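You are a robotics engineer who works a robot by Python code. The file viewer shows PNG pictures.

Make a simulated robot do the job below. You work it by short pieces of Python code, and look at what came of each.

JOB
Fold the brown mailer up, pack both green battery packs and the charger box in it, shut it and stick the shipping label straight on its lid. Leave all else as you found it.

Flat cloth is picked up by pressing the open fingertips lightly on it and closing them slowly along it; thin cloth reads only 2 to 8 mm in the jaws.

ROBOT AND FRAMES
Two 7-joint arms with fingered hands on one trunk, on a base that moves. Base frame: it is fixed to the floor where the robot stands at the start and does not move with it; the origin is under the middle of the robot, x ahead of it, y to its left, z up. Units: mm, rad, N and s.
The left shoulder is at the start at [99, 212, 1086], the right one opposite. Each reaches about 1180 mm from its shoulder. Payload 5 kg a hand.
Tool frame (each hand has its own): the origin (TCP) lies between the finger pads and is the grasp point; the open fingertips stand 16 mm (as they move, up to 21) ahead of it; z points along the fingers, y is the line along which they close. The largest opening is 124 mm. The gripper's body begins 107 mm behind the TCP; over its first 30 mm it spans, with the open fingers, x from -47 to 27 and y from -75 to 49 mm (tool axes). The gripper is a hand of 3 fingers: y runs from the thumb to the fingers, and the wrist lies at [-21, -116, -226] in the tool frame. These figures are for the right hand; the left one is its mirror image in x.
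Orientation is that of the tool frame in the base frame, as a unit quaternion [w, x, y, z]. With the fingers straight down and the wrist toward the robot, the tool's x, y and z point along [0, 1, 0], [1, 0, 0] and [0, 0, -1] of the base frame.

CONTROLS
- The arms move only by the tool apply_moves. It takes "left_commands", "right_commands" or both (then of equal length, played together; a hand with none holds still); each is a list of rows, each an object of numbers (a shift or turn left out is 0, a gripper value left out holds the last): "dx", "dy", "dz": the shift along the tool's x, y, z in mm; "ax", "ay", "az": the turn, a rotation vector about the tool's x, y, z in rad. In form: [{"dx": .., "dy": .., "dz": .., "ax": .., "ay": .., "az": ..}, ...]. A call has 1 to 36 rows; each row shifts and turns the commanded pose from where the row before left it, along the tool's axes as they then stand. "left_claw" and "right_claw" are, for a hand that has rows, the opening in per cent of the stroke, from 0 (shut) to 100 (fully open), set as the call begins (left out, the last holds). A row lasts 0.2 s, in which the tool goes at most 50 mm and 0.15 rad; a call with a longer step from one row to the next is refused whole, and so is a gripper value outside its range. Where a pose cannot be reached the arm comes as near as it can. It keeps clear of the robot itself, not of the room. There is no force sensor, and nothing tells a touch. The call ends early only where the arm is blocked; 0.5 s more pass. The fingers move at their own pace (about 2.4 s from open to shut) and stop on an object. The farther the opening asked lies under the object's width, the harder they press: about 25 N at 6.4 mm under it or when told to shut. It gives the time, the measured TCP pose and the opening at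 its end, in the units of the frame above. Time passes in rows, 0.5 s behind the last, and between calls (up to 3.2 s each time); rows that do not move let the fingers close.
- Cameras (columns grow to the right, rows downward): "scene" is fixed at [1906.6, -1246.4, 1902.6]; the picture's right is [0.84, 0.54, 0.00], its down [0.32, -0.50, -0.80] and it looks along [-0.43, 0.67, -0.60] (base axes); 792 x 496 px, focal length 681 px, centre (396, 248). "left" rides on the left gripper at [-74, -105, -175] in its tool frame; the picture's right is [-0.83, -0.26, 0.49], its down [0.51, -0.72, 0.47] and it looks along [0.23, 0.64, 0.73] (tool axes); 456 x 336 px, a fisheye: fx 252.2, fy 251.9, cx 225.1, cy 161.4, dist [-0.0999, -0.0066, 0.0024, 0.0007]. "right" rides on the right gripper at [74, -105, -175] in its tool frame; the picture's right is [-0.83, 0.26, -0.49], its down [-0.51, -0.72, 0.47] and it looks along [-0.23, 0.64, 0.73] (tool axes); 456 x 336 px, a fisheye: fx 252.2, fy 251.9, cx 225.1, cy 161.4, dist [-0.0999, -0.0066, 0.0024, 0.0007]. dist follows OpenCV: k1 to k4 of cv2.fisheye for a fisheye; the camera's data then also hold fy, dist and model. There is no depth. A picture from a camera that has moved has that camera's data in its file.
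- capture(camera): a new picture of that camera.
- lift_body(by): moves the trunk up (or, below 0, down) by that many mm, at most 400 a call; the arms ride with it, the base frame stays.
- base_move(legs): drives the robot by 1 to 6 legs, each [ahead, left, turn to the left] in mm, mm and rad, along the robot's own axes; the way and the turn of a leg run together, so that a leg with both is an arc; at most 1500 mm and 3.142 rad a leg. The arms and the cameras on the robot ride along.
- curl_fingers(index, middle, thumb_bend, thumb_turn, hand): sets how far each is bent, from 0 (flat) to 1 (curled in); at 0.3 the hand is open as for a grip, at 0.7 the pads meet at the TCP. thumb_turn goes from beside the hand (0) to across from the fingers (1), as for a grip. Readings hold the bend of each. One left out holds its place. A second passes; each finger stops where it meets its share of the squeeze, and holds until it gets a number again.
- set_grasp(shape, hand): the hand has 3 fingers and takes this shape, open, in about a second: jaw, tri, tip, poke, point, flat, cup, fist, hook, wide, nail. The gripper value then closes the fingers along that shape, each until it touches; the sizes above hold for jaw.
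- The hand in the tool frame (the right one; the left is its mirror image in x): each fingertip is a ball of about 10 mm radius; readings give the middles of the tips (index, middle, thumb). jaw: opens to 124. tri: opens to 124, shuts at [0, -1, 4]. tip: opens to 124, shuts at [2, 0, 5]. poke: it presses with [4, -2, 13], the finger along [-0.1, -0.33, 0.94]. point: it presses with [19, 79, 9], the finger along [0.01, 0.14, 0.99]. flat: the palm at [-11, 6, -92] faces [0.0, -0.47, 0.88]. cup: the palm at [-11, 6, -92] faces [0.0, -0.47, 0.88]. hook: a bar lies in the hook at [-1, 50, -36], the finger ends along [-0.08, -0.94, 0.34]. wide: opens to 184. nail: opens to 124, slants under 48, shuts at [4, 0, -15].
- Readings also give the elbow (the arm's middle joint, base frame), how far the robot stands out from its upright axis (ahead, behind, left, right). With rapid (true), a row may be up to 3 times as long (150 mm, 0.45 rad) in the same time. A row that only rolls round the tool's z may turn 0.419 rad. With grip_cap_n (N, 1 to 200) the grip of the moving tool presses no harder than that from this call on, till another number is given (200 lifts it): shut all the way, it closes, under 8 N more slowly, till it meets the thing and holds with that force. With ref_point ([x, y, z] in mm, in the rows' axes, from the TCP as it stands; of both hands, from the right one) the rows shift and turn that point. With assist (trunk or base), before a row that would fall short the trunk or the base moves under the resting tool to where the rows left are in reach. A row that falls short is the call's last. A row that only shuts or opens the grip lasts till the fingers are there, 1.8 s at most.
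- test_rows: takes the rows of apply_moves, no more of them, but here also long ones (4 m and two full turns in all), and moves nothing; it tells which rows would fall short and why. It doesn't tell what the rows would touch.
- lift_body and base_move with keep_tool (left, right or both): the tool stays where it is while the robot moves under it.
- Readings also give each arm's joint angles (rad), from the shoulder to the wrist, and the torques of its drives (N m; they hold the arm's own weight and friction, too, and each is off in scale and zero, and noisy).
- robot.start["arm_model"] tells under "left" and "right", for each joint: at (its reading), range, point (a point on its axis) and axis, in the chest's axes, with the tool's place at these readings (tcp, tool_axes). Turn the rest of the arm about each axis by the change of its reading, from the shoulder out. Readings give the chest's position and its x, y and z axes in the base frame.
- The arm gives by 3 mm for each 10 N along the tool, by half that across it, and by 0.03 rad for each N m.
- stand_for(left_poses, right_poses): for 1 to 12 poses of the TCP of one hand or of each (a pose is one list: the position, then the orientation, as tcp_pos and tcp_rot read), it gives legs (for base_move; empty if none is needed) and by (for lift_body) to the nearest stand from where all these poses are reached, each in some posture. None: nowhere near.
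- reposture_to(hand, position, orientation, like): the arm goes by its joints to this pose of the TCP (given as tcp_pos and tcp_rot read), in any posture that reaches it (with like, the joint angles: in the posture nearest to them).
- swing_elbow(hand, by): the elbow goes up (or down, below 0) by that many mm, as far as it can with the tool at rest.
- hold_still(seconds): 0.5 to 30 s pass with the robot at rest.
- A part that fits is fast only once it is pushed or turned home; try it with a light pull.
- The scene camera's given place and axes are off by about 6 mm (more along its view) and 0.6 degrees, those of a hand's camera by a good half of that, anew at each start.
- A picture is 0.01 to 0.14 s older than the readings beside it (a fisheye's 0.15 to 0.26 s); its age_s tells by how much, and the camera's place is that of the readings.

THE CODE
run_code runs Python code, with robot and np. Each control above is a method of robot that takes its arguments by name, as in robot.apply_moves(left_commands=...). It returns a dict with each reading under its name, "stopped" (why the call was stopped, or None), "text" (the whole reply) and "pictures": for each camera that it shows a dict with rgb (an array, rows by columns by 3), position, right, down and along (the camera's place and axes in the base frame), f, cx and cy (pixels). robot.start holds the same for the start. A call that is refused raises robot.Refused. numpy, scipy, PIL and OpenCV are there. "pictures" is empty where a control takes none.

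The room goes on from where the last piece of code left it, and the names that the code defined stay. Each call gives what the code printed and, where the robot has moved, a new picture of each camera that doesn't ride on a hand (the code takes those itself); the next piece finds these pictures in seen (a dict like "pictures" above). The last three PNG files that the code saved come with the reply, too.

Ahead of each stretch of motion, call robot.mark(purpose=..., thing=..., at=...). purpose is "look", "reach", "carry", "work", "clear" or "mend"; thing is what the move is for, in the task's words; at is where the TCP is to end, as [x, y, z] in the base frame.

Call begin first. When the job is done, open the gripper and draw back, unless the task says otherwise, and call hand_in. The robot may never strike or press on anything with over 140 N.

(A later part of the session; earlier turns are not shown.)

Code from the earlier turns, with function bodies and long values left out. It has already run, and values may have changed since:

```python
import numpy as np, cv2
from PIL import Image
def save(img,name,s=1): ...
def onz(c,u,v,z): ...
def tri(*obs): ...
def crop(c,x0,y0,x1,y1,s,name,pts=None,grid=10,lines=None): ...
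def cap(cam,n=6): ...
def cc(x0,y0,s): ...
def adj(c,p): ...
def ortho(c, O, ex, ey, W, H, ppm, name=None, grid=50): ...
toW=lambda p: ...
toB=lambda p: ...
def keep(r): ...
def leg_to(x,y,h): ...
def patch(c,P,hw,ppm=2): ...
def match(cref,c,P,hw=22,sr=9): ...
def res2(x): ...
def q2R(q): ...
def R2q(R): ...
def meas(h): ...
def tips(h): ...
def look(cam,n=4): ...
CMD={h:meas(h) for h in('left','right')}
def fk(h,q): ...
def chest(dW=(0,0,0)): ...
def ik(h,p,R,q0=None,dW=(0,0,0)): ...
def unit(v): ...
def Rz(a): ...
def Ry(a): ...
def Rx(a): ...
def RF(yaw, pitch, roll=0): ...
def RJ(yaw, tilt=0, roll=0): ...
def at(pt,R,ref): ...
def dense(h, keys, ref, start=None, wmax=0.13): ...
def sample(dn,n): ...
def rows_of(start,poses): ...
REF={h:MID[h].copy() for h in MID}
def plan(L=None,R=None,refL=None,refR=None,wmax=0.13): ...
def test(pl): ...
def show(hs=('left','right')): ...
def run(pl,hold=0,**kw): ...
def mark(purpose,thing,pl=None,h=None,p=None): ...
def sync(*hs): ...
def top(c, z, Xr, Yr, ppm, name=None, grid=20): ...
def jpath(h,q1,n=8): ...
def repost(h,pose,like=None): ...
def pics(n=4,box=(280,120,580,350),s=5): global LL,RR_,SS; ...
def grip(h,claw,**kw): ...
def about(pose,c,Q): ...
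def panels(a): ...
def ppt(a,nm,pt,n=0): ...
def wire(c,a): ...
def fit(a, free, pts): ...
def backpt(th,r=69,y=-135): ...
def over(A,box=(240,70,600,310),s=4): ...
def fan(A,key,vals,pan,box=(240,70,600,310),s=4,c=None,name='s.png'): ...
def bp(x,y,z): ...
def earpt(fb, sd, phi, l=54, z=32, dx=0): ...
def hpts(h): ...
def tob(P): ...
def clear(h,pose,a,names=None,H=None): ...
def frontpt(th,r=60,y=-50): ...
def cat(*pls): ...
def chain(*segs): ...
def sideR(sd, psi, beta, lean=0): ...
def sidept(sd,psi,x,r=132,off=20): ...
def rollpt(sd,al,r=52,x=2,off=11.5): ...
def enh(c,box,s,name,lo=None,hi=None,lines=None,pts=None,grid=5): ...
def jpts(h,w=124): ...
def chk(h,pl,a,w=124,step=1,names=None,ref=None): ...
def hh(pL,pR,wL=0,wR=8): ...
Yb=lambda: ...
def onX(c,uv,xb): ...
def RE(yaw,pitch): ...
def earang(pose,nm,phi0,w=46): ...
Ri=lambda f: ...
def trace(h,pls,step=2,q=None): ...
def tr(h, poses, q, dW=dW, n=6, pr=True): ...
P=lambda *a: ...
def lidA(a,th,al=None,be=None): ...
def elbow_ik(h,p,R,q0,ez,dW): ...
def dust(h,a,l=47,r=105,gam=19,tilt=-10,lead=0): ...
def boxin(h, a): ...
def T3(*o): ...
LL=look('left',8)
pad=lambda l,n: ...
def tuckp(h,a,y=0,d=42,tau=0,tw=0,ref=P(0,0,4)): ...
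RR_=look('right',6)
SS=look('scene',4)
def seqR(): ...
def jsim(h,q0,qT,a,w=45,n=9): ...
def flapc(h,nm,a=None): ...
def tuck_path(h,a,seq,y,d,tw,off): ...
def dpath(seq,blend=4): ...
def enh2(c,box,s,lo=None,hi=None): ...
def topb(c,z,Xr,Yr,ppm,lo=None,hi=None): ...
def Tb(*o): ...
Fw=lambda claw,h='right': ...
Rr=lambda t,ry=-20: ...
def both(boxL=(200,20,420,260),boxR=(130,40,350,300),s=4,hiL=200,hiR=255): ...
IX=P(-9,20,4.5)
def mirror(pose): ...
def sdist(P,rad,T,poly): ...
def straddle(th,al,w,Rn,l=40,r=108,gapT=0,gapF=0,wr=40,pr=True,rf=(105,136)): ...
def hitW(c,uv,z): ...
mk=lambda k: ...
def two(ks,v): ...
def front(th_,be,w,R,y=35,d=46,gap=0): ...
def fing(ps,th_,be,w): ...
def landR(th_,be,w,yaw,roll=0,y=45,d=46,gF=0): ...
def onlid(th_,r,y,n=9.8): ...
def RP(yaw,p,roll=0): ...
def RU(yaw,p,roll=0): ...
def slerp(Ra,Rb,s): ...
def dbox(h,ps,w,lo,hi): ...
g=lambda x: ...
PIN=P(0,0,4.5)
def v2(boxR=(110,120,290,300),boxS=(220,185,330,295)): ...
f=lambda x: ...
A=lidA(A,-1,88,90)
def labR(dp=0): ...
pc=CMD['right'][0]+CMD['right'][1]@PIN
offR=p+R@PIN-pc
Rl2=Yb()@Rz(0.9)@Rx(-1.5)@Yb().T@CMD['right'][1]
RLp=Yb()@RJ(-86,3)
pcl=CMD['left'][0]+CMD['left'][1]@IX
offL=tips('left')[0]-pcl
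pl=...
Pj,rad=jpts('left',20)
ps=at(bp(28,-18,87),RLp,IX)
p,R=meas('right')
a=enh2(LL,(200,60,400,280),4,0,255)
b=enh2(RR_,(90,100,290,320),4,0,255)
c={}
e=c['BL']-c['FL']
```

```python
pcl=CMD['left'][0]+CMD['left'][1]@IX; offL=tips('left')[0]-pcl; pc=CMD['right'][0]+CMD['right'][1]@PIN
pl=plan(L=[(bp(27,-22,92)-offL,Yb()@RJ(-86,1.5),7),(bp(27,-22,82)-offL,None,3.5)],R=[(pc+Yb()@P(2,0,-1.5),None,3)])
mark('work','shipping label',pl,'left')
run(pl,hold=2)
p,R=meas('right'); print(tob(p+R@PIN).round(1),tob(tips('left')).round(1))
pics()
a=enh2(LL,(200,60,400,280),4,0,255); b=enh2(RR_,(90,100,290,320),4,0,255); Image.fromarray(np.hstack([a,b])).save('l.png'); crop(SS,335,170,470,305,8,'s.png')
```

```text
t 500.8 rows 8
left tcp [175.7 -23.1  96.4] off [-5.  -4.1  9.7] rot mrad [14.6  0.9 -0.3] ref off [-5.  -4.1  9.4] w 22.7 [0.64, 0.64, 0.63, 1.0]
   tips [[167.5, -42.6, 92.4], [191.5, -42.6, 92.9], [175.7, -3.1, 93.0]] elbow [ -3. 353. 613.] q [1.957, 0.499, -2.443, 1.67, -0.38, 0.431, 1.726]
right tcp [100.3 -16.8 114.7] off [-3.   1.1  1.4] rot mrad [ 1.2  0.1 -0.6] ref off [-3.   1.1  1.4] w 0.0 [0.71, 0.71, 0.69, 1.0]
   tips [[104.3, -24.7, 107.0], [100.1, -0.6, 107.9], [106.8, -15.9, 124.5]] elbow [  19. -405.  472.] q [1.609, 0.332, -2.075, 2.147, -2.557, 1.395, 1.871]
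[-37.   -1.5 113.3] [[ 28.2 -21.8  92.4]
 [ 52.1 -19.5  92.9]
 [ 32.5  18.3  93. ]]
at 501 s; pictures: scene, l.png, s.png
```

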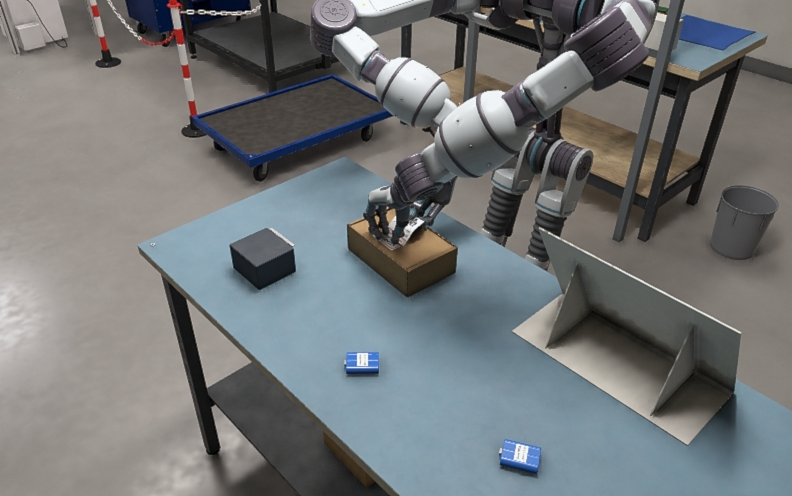

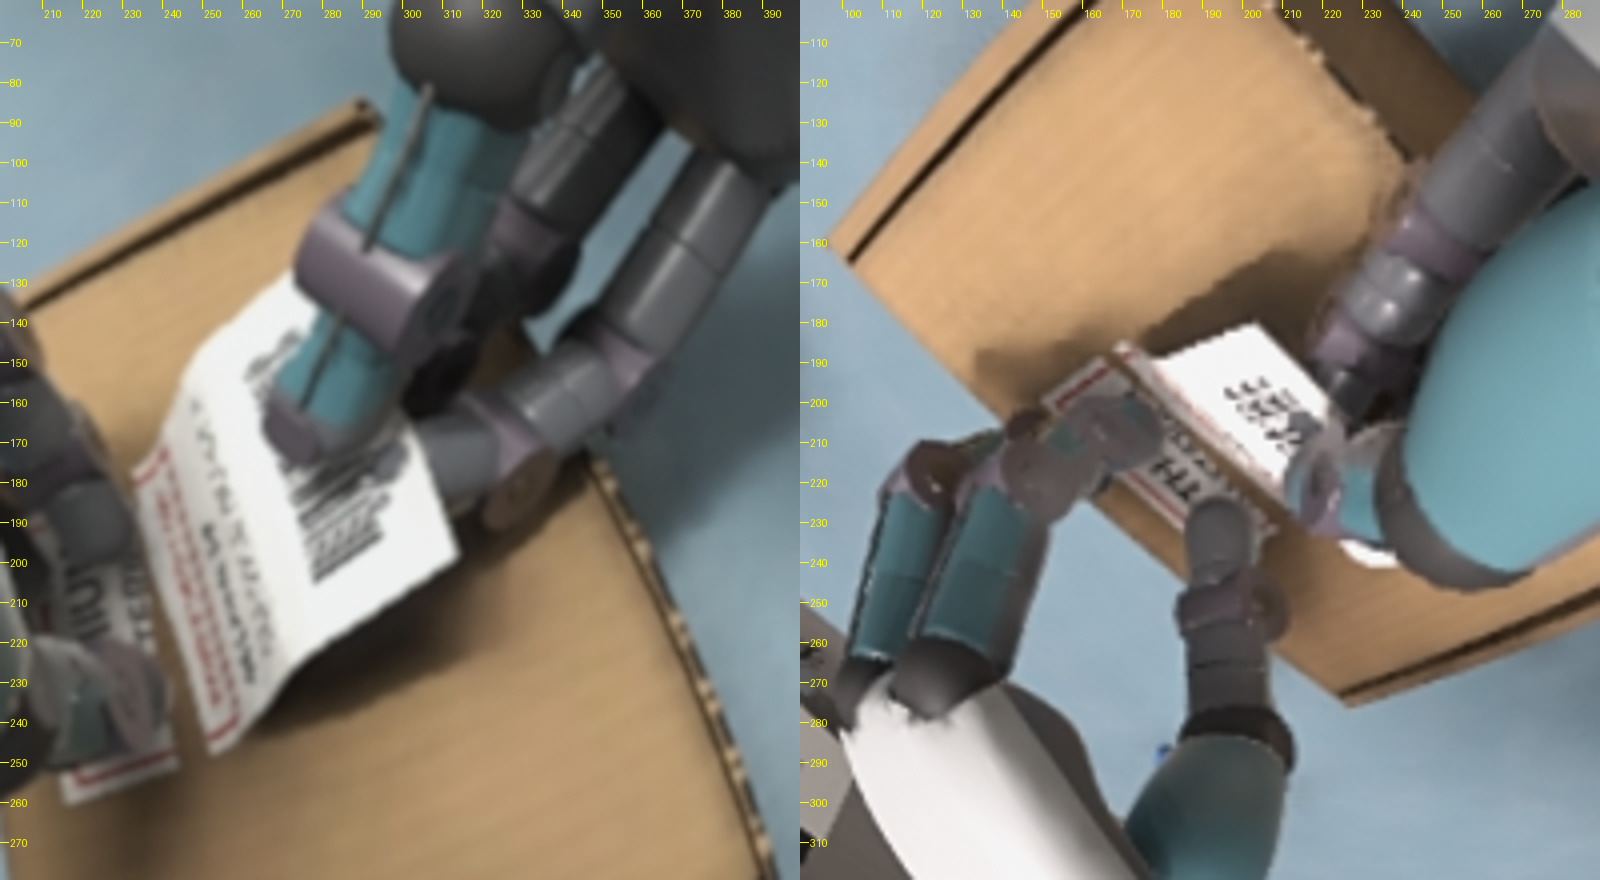

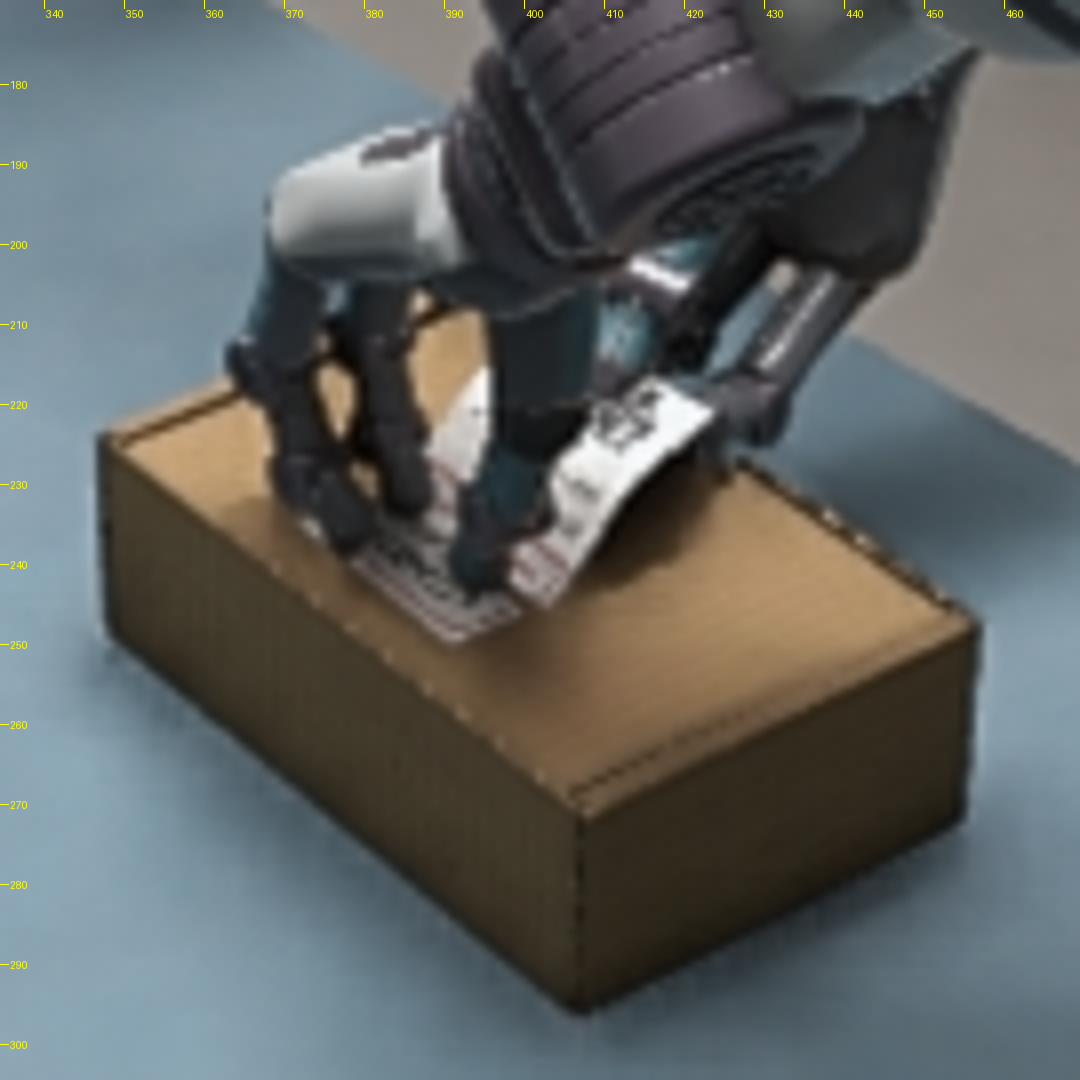

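```python
for nm,o in dict(BL=((SS,391,250),(LL,215.7,261)),gap1L=((SS,399.8,245.3),(LL,244,251.5)),gap2L=((SS,403,245.7),(LL,251.5,248.5)),kinkL=((SS,412.5,231),(LL,272,227.5)),FL=((SS,424.3,221),(LL,314.5,198)),gap2R=((RR_,169.5,184.5),(LL,232.5,177.5))).items():
    print(nm,Tb(*o))
print(hitW(RR_,(150,199.5),78),hitW(RR_,(164.5,188.5),78),hitW(RR_,(168,186),78))
enh(LL,(200,160,290,275),10,'s.png',0,200,grid=10)
```

```text
BL (array([54.7, 34.9, 77.9]), [0.2, 0.2])
gap1L (array([26.9, 35. , 78.7]), [1.1, 1.1])
gap2L (array([19.7, 35.8, 76. ]), [0.8, 0.8])
kinkL (array([ -9.4,  36.7, 106.8]), [0.2, 0.2])
FL (array([-44.9,  37.4, 121.7]), [0.1, 0.1])
gap2R (array([ 19.2, -41.1,  73.4]), [1.2, 1.2])
[ 52.  -41.4] [ 23.  -41.8] [ 16.8 -41.8]
at 501 s; pictures: s.png
```

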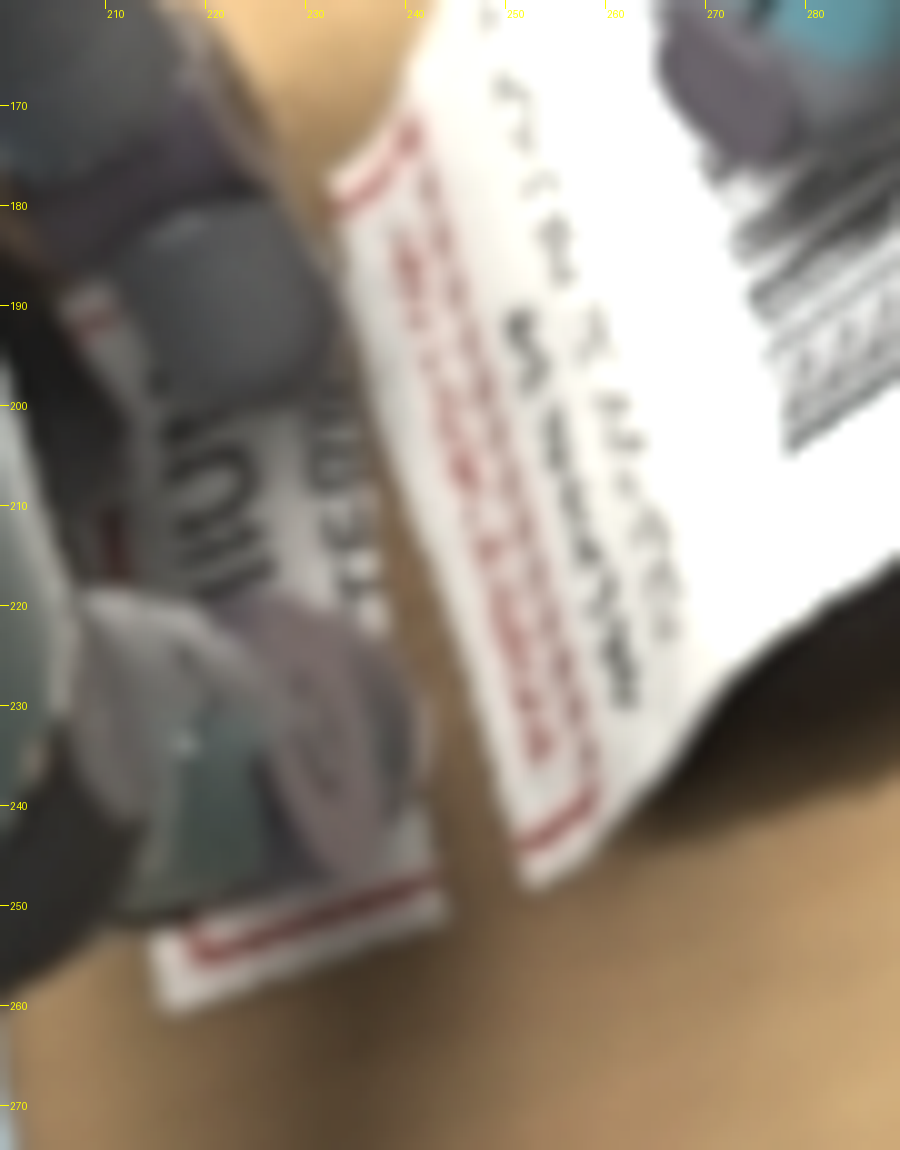

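```python
pc=CMD['right'][0]+CMD['right'][1]@PIN; Rc=CMD['right'][1]; pcl=CMD['left'][0]+CMD['left'][1]@IX
pl1=plan(R=[(pc+Yb()@P(-2,0,3),None,1)],L=[(pcl+P(0,0,3.5),None,2)])
k0=dict(CMD); CMD['right']=pl1['right'][-1]
pl2=plan(R=[(bp(-62,-3,116),None,8),(bp(-84,-22,120),None,14),(bp(-78,-110,160),Rz(14)@Rc,30)]); CMD.update(k0)
chk('right',pl2,A,18,2,names=['lid','F','OR']); test(cat(pl1,pl2)); trace('right',pl2['right'],3)
```

```text
[-44.  -2. 115.] [('F', 1, 5), ('lid', 6, 1), ('OR', 80, 2)] low 70
[-59.  -3. 116.] [('F', 8, 1), ('lid', 12, 4), ('OR', 86, 2)] low 71
[-80. -14. 118.] [('F', 14, 0), ('lid', 18, 0), ('OR', 81, 1)] low 73
[-82. -58. 135.] [('F', 30, 0), ('lid', 34, 0), ('OR', 49, 1)] low 90
[ -78. -110.  160.] [('F', 54, 4), ('OR', 55, 0), ('lid', 58, 4)] low 115
13 rows: every row is in reach
left fingertips at the last pose, as now bent (base frame): [[1168.0, -105.0, 938.0], [1163.0, -128.0, 938.0], [1205.0, -122.0, 938.0]]
right fingertips at the last pose, as now bent (base frame): [[1114.0, 24.0, 1007.0], [1137.0, 28.0, 1008.0], [1123.0, 22.0, 1024.0]]
[-48.  -3. 116.] [ 1.6  0.3 -2.1  2.2 -2.6  1.4  1.9] 0.0 elbow [  14. -404.  471.] wrist [-89. -12. 293.]
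[-74.  -7. 118.] [ 1.6  0.3 -2.1  2.2 -2.6  1.5  1.9] 0.0 elbow [  14. -401.  465.] wrist [-116.  -14.  295.]
[-86. -59. 136.] [ 1.7  0.5 -2.2  2.4 -2.7  1.4  1.8] 0.0 elbow [  -9. -472.  497.] wrist [-132.  -88.  313.]
at 501 s; pictures: scene
```

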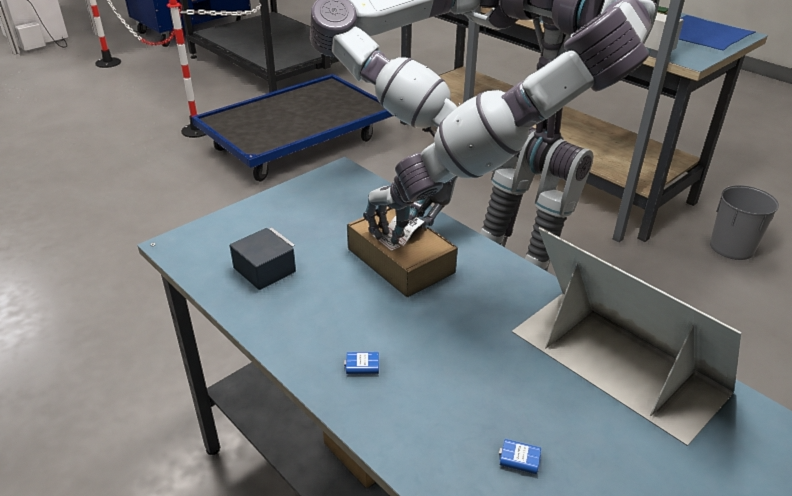

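```python
pl1=plan(R=[(pc+Yb()@P(-1,0,3.5),None,1.3)],L=[(pcl+P(0,0,3.5),None,2)])
mark('clear','shipping label',pl1,'right')
run(pl1,hold=1,right_claw=13)
pl2=plan(R=[(bp(-52,-2,117),None,6),(bp(-66,-3,116),None,8)])
mark('clear','shipping label',pl2,'right')
run(pl2)
pics()
a=enh2(LL,(200,60,400,280),4,0,255); b=enh2(RR_,(90,100,290,320),4,0,255); Image.fromarray(np.hstack([a,b])).save('l.png'); crop(SS,335,170,470,305,8,'s.png')
```

```text
t 502.1 rows 4
left tcp [176.9 -23.9  94.8] off [-3.8 -5.   4.6] rot mrad [ 3.7 -3.2 -0.2] ref off [-3.8 -5.   4.5] w 17.2 [0.65, 0.65, 0.65, 1.0]
   tips [[168.1, -41.0, 90.2], [193.3, -42.6, 91.5], [176.5, -10.4, 92.9]] elbow [ -5. 360. 605.] q [1.939, 0.518, -2.417, 1.672, -0.419, 0.435, 1.745]
right tcp [102.3 -16.3 121.6] off [0.  1.4 4.8] rot mrad [3.1 0.7 3.3] ref off [0.  1.4 4.8] w 19.6 [0.63, 0.68, 0.64, 1.0]
   tips [[101.1, -26.1, 101.2], [99.4, -2.7, 104.4], [111.5, -13.6, 138.8]] elbow [  17. -406.  479.] q [1.616, 0.335, -2.07, 2.154, -2.55, 1.398, 1.868]
t 503.6 rows 5
right tcp [ 73.1 -14.9 119. ] off [1.8 0.6 1.6] rot mrad [ 1.2  0.1 -0.6] ref off [1.8 0.6 1.6] w 15.0 [0.65, 0.64, 0.65, 1.0]
   tips [[73.8, -25.4, 101.2], [69.3, -1.2, 98.9], [82.3, -11.0, 136.2]] elbow [  20. -399.  468.] q [1.606, 0.316, -2.08, 2.21, -2.569, 1.457, 1.918]
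at 504 s; pictures: scene, l.png, s.png
```

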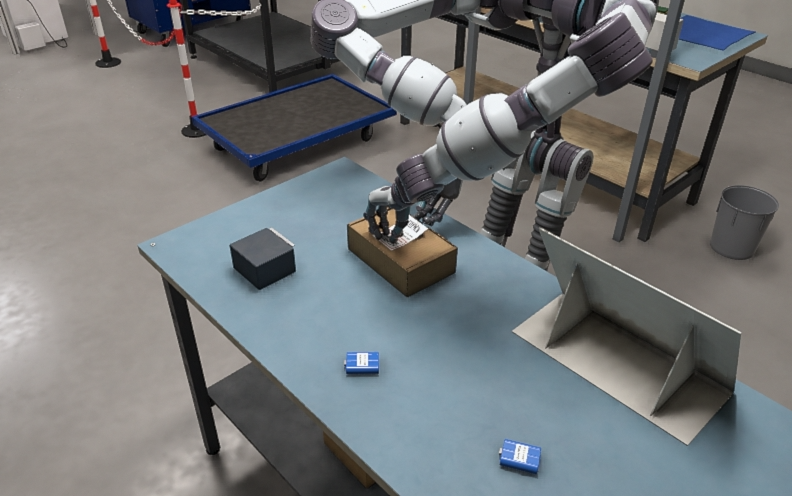

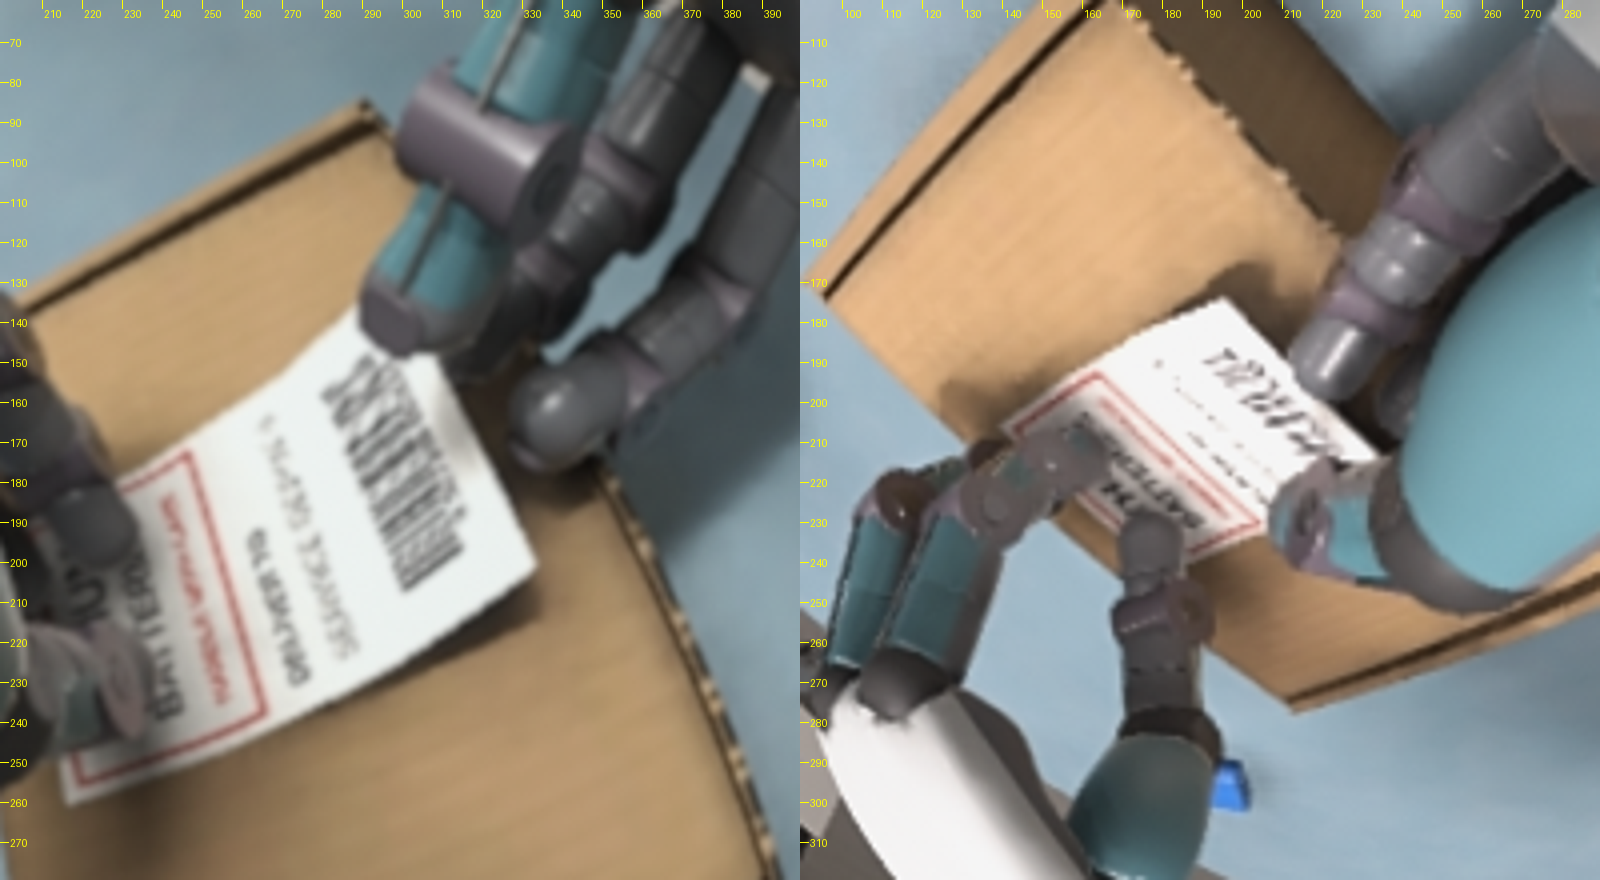

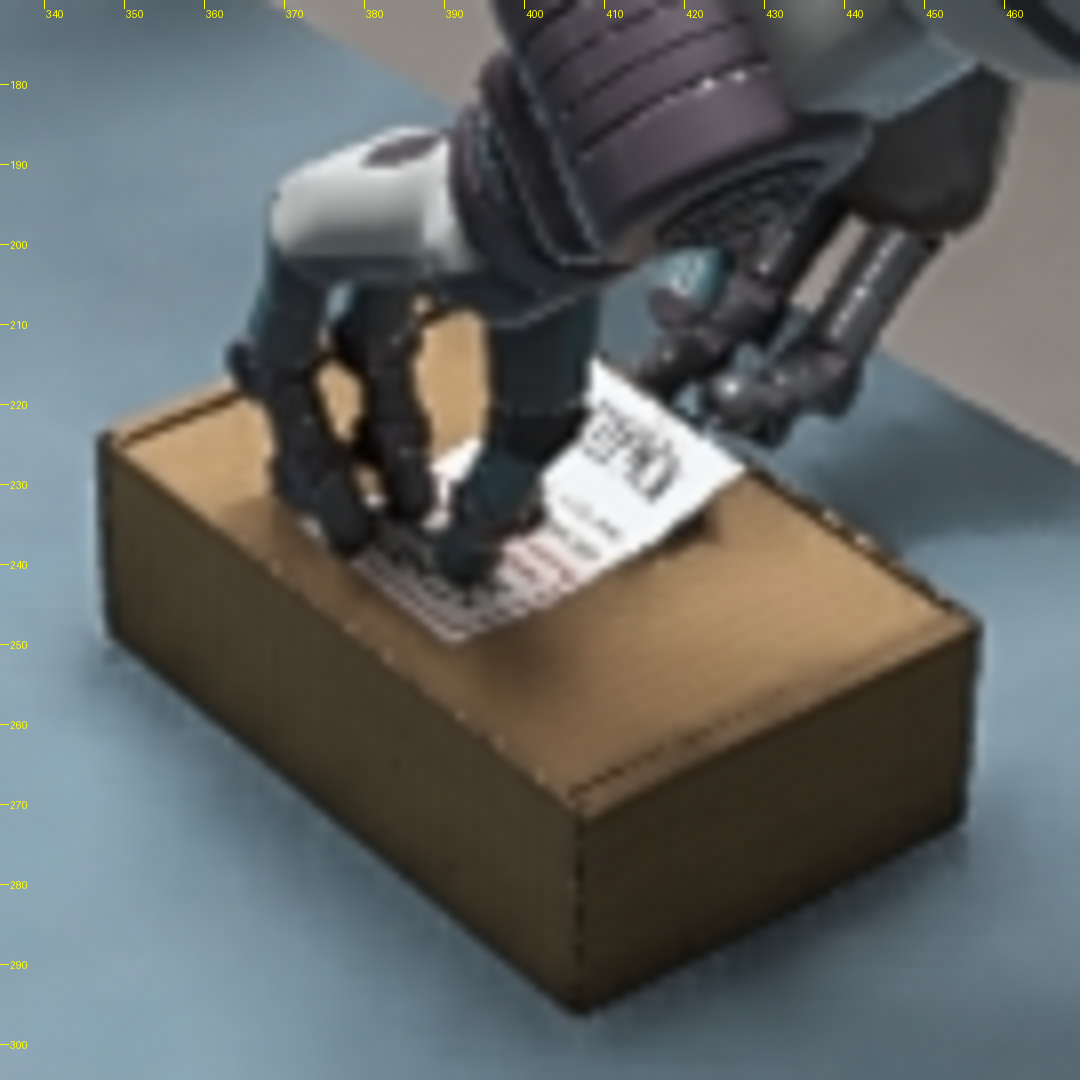

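```python
offL=P(-4.5,-4.3,0); IX28=P(-9,27.5,4.5); REF['left']=IX28; RLd=Yb()@RJ(-88,1)
pR=plan(R=[(bp(-86,-16,119),None,10),(bp(-82,-130,168),Rz(16)@CMD['right'][1],30)])['right']
pA=plan(L=[(bp(24,-30,102)-offL,RLd,8),(bp(2,-30,108)-offL,None,14),(bp(-13,-30,99)-offL,None,10),(bp(-14,-30,84)-offL,None,5)])['left']
pA=pA+[pA[-1]]*1
n=max(len(pR),len(pA)); pl={'left':pad(pA,n),'right':pad(pR,n)}; print(len(pR),len(pA),[hh(a,b,35,16)[0] for a,b in zip(pl['left'],pl['right'])]); test(pl)
mark('work','shipping label',pl,'left')
run(pl,left_claw=28)
print(tob(tips('left')).round(1))
pics()
a=enh2(LL,(200,60,400,280),4,0,255); b=enh2(RR_,(90,100,290,320),4,0,255); Image.fromarray(np.hstack([a,b])).save('l.png'); crop(SS,335,170,470,305,8,'s.png')
```

```text
7 10 [89, 92, 82, 69, 61, 68, 87, 87, 87, 87]
10 rows: every row is in reach
left fingertips at the last pose, as now bent (base frame): [[1184.0, -66.0, 934.0], [1176.0, -88.0, 934.0], [1214.0, -83.0, 937.0]]
right fingertips at the last pose, as now bent (base frame): [[1094.0, 37.0, 1004.0], [1117.0, 42.0, 1002.0], [1107.0, 30.0, 1039.0]]
t 506.8 rows 10
left tcp [135.7 -21.1  93.1] off [-4.1 -5.7  5.1] rot mrad [10.3 -0.3  1.9] ref off [-4.1 -5.6  4.8] w 35.1 [0.59, 0.59, 0.58, 1.0]
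   tips [[125.5, -47.7, 87.9], [150.0, -49.2, 88.3], [137.7, 6.1, 89.7]] elbow [-16. 379. 608.] q [1.948, 0.56, -2.407, 1.78, -0.585, 0.401, 1.871]
right tcp [  46.5 -138.4  170.1] off [3.  3.1 0.7] rot mrad [ 0.1 -0.8 -0. ] ref off [3.  3.1 0.7] w 14.9 [0.65, 0.64, 0.65, 1.0]
   tips [[50.1, -148.4, 152.3], [39.2, -126.4, 150.0], [54.3, -132.2, 187.3]] elbow [ -87. -593.  516.] q [1.716, 0.778, -2.159, 2.475, -2.695, 1.196, 1.525]
[[-13.1 -30.9  87.9]
 [ 11.4 -30.1  88.3]
 [ -6.1  23.8  89.7]]
at 507 s; pictures: scene, l.png, s.png
```

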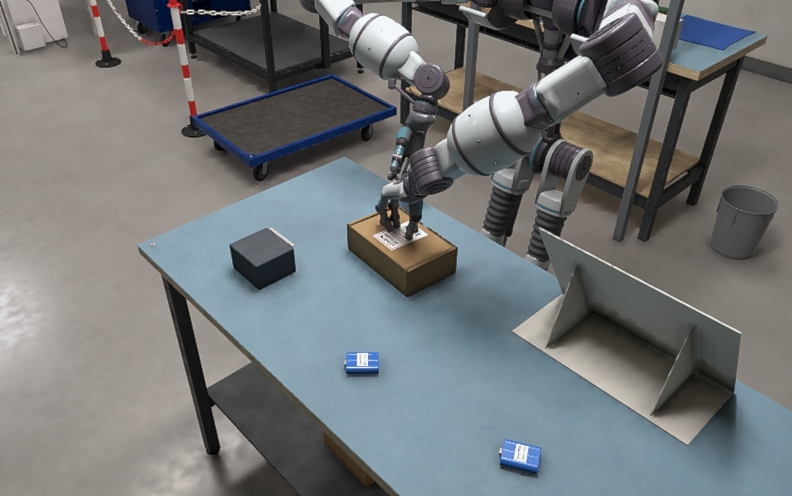

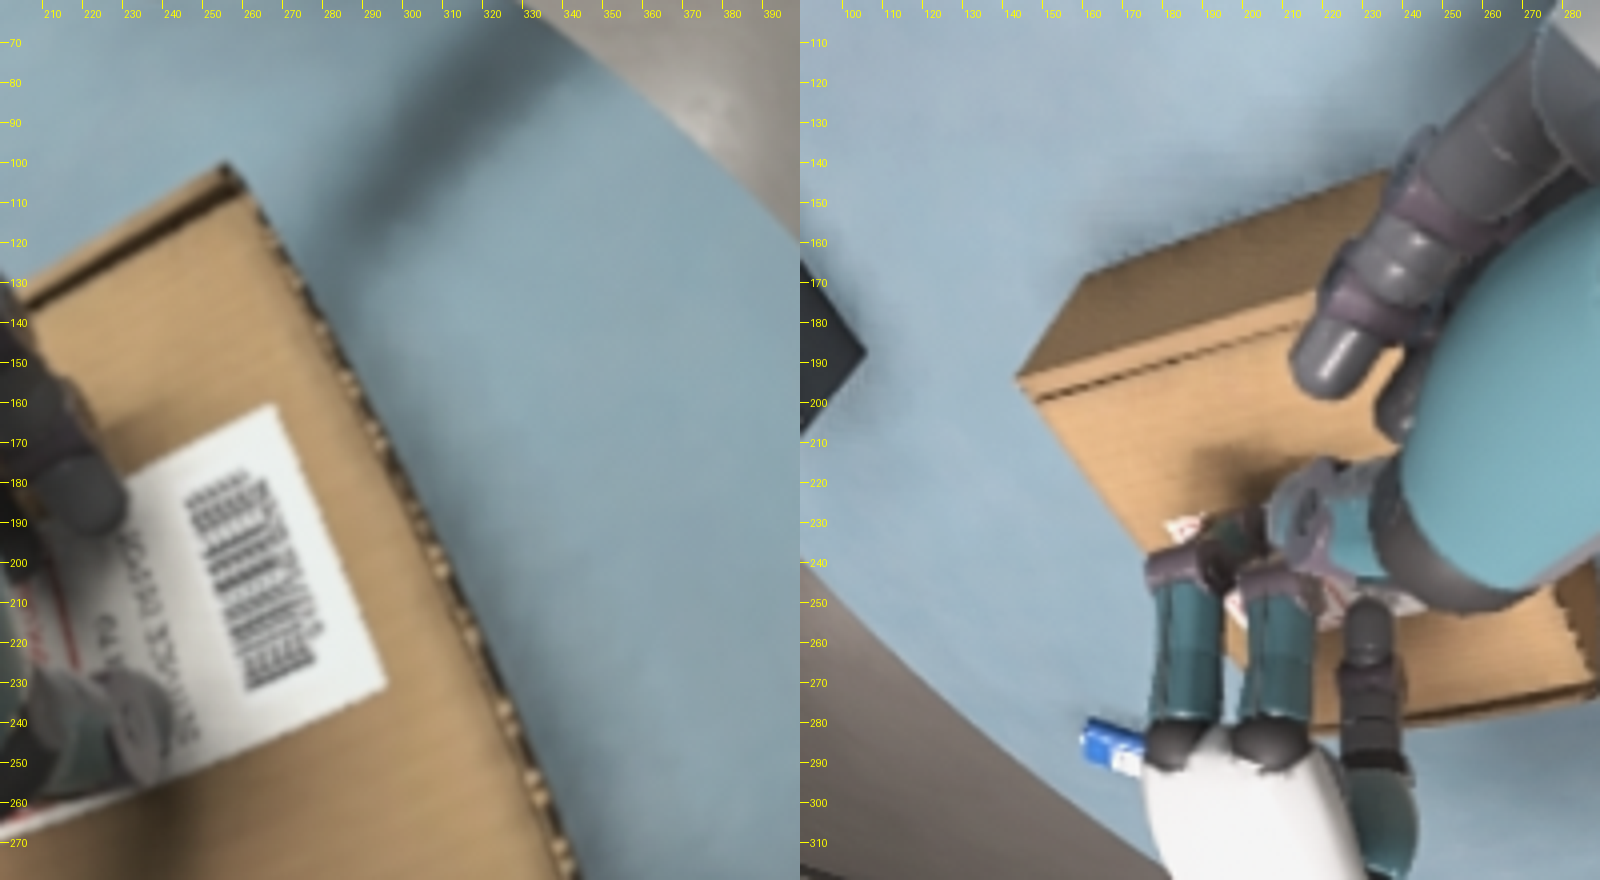

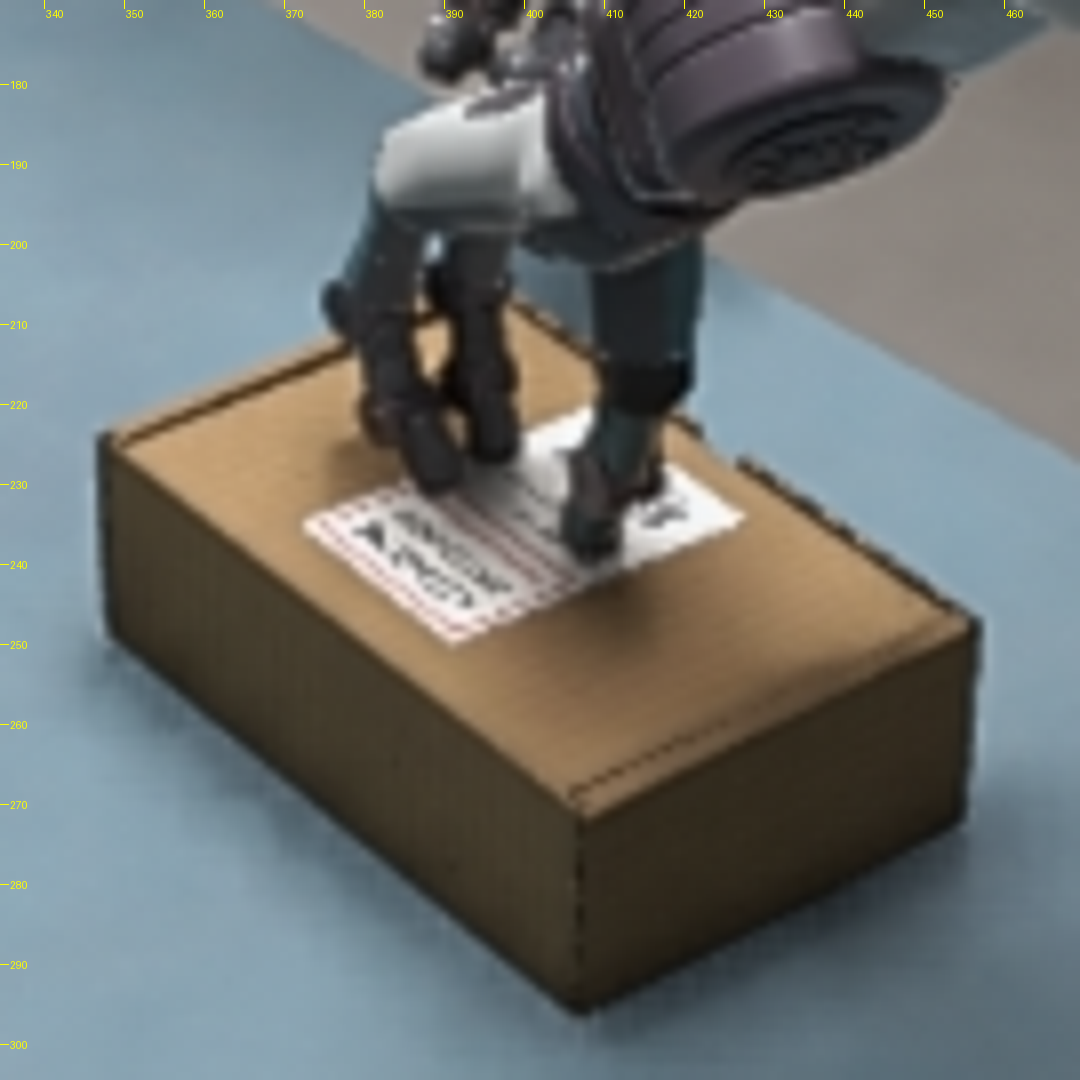

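```python
offL=P(-4.2,-5.5,0)
pl=plan(L=[(bp(-17,-30,95)-offL,None,6),(bp(-34,-30,101)-offL,None,14),(bp(-52,-30,93)-offL,None,10),(bp(-53,-30,81)-offL,None,4.5)])
mark('work','shipping label',pl,'left')
run(pl,hold=2)
print(tob(tips('left')).round(1))
pl=plan(L=[(bp(-53,-30,94)-offL,None,5),(bp(-44,-15,125)-offL,Yb()@RJ(-84,8),16),(bp(-10,60,165)-offL,Yb()@RJ(-76,24),30)])
mark('clear','shipping label',pl,'left')
run(pl)
pics()
a=enh2(LL,(190,60,420,320),4,0,255); b=enh2(RR_,(110,110,330,320),4,0,255)
h=max(a.shape[0],b.shape[0]); f=lambda x:np.pad(x,((0,h-x.shape[0]),(0,0),(0,0)))
Image.fromarray(np.hstack([f(a),f(b)])).save('l.png'); crop(SS,335,170,470,305,8,'s.png')
```

```text
t 509.3 rows 10
left tcp [ 97.5 -12.5  91.3] off [-3.3 -2.   6.3] rot mrad [14.9 -4.1  3.1] ref off [-3.2 -2.   5.8] w 34.1 [0.64, 0.62, 0.58, 1.0]
   tips [[88.2, -32.1, 87.8], [112.2, -37.7, 87.5], [99.5, 14.7, 88.0]] elbow [-24. 386. 625.] q [1.993, 0.572, -2.473, 1.885, -0.602, 0.323, 1.894]
[[-51.7 -19.   87.8]
 [-27.3 -22.2  87.5]
 [-45.   28.7  88. ]]
t 512.2 rows 8
left tcp [141.7  69.4 160.2] off [-4.7 -6.6  2.3] rot mrad [ 0.6 -6.5  0.5] ref off [-4.7 -6.6  2.2] w 34.5 [0.59, 0.58, 0.59, 1.0]
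   tips [[137.6, 42.1, 167.2], [161.1, 44.3, 167.3], [138.4, 94.1, 145.1]] elbow [-154.  543.  516.] q [1.703, 1.038, -2.044, 1.843, -0.375, 0.504, 1.545]
at 512 s; pictures: scene, l.png, s.png
```

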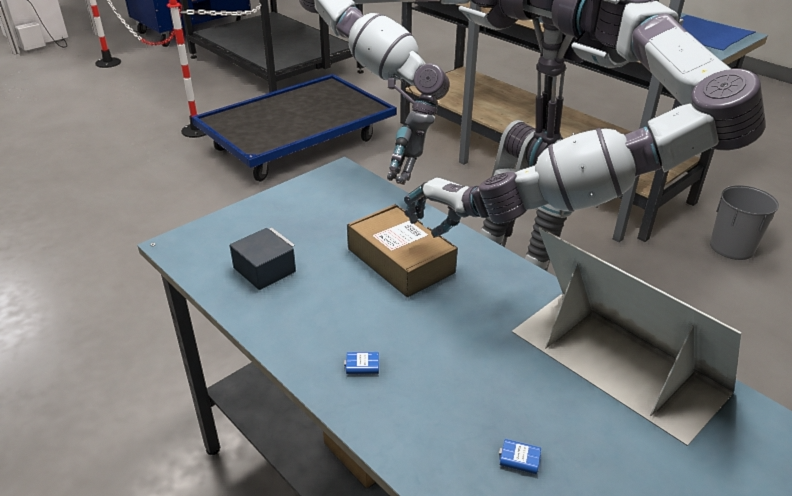

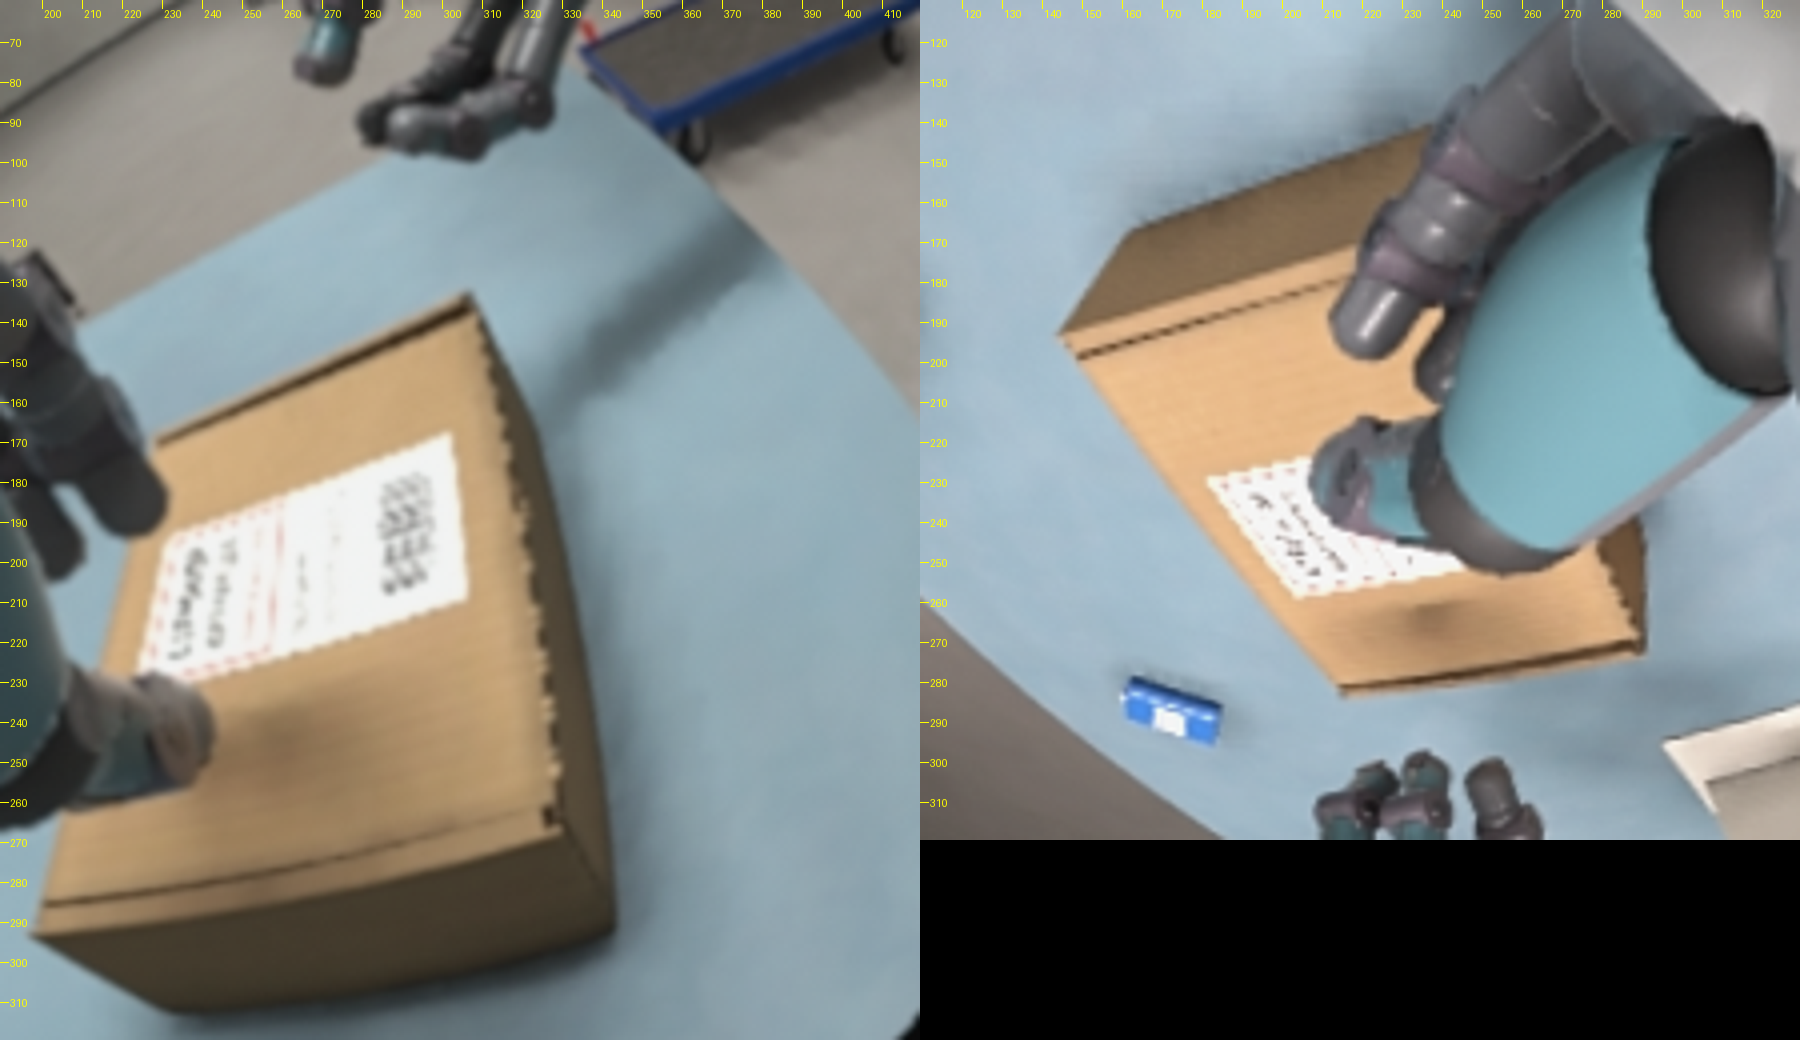

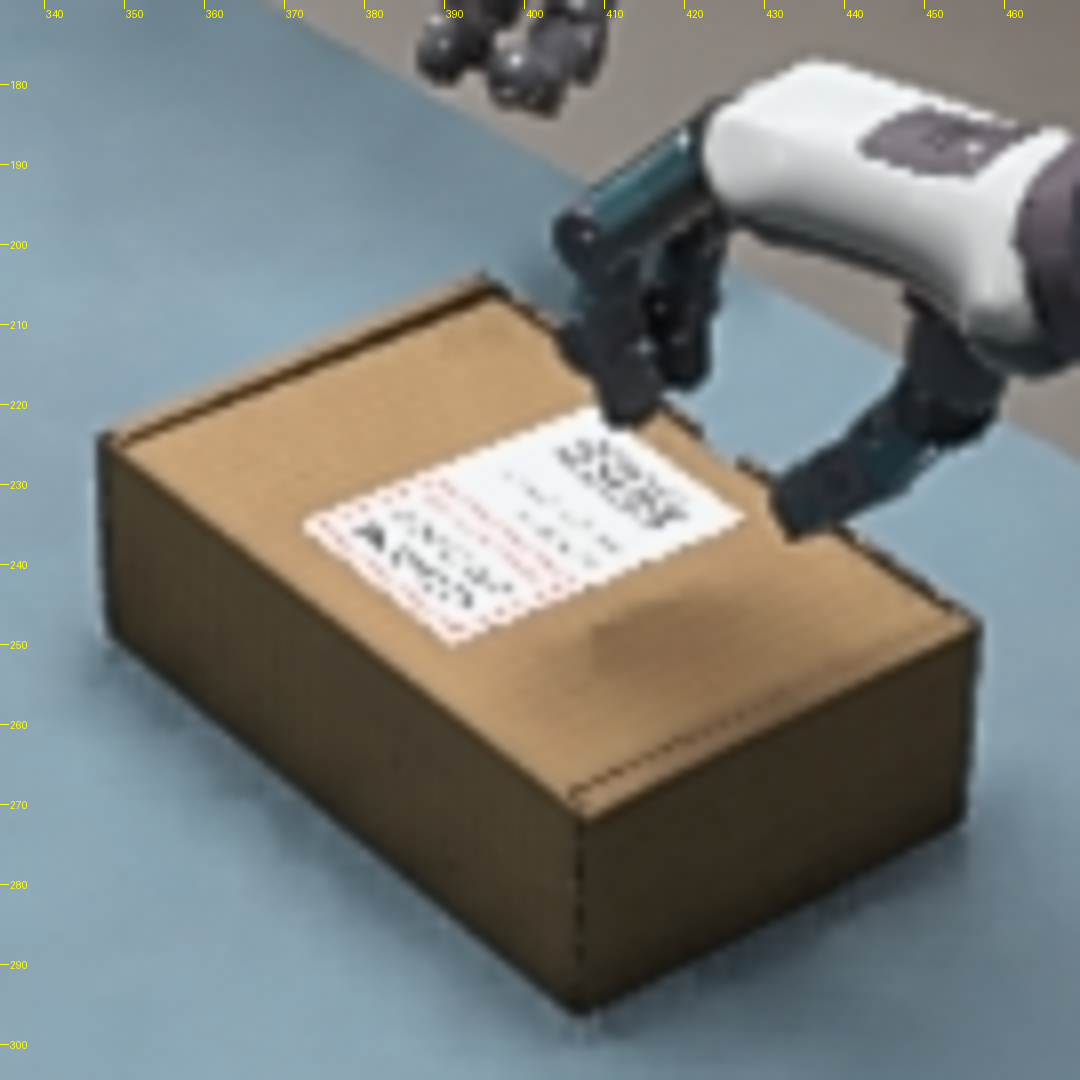

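```python
c={}
for nm,o in dict(BR=((SS,372,235),(LL,230.5,195),(RR_,181,229)),BL=((SS,391,250.3),(RR_,204,259.3)),FL=((SS,427.7,234),(LL,306.5,209)),FR=((SS,408.5,220.3),(LL,302,167.7))).items():
    c[nm],e=Tb(*o); print(nm,c[nm],e)
for a_,b_ in (('FL','BL'),('FR','BR')):
    e=c[b_]-c[a_]; print('side yaw',np.degrees(np.arctan2(e[1],e[0])).round(1))
print('box',Tb((SS,407.3,271.7),(LL,197,293.5),(RR_,214,284)),Tb((SS,457.3,247.8),(LL,330,268),(RR_,290.5,273)),Tb((SS,395,203.5),(LL,307,132.5)),Tb((SS,346.5,224),(RR_,144,193)))
a=topb(LL,77,(-95,95),(-140,140),3); b=topb(SS,77,(-95,95),(-140,140),3); Image.fromarray(np.hstack([a,b])).save('l.png')
s0=robot.start['pictures']['scene']['rgb']; save(np.vstack([s0[120:],SS['rgb'][120:]]),'s.png',1.7)
```

```text
BR [ 54.7 -42.6  78.1] [0.8, 1.1, 0.9]
BL [55.3 35.9 78. ] [0.3, 0.3]
FL [-59.2  35.5  76.3] [0.6, 0.6]
FR [-59.8 -40.5  76.1] [0.9, 0.9]
side yaw 0.2
side yaw -1.1
box (array([ 76.2, 120.7,  77.4]), [1.7, 0.9, 1.9]) (array([-78.6, 121.1,  76. ]), [1.6, 1.3, 0.6]) (array([ -78.6, -119.7,   78.2]), [0.5, 0.5]) (array([  75. , -122. ,   75.8]), [0.2, 0.2])
at 512 s; pictures: l.png, s.png
```

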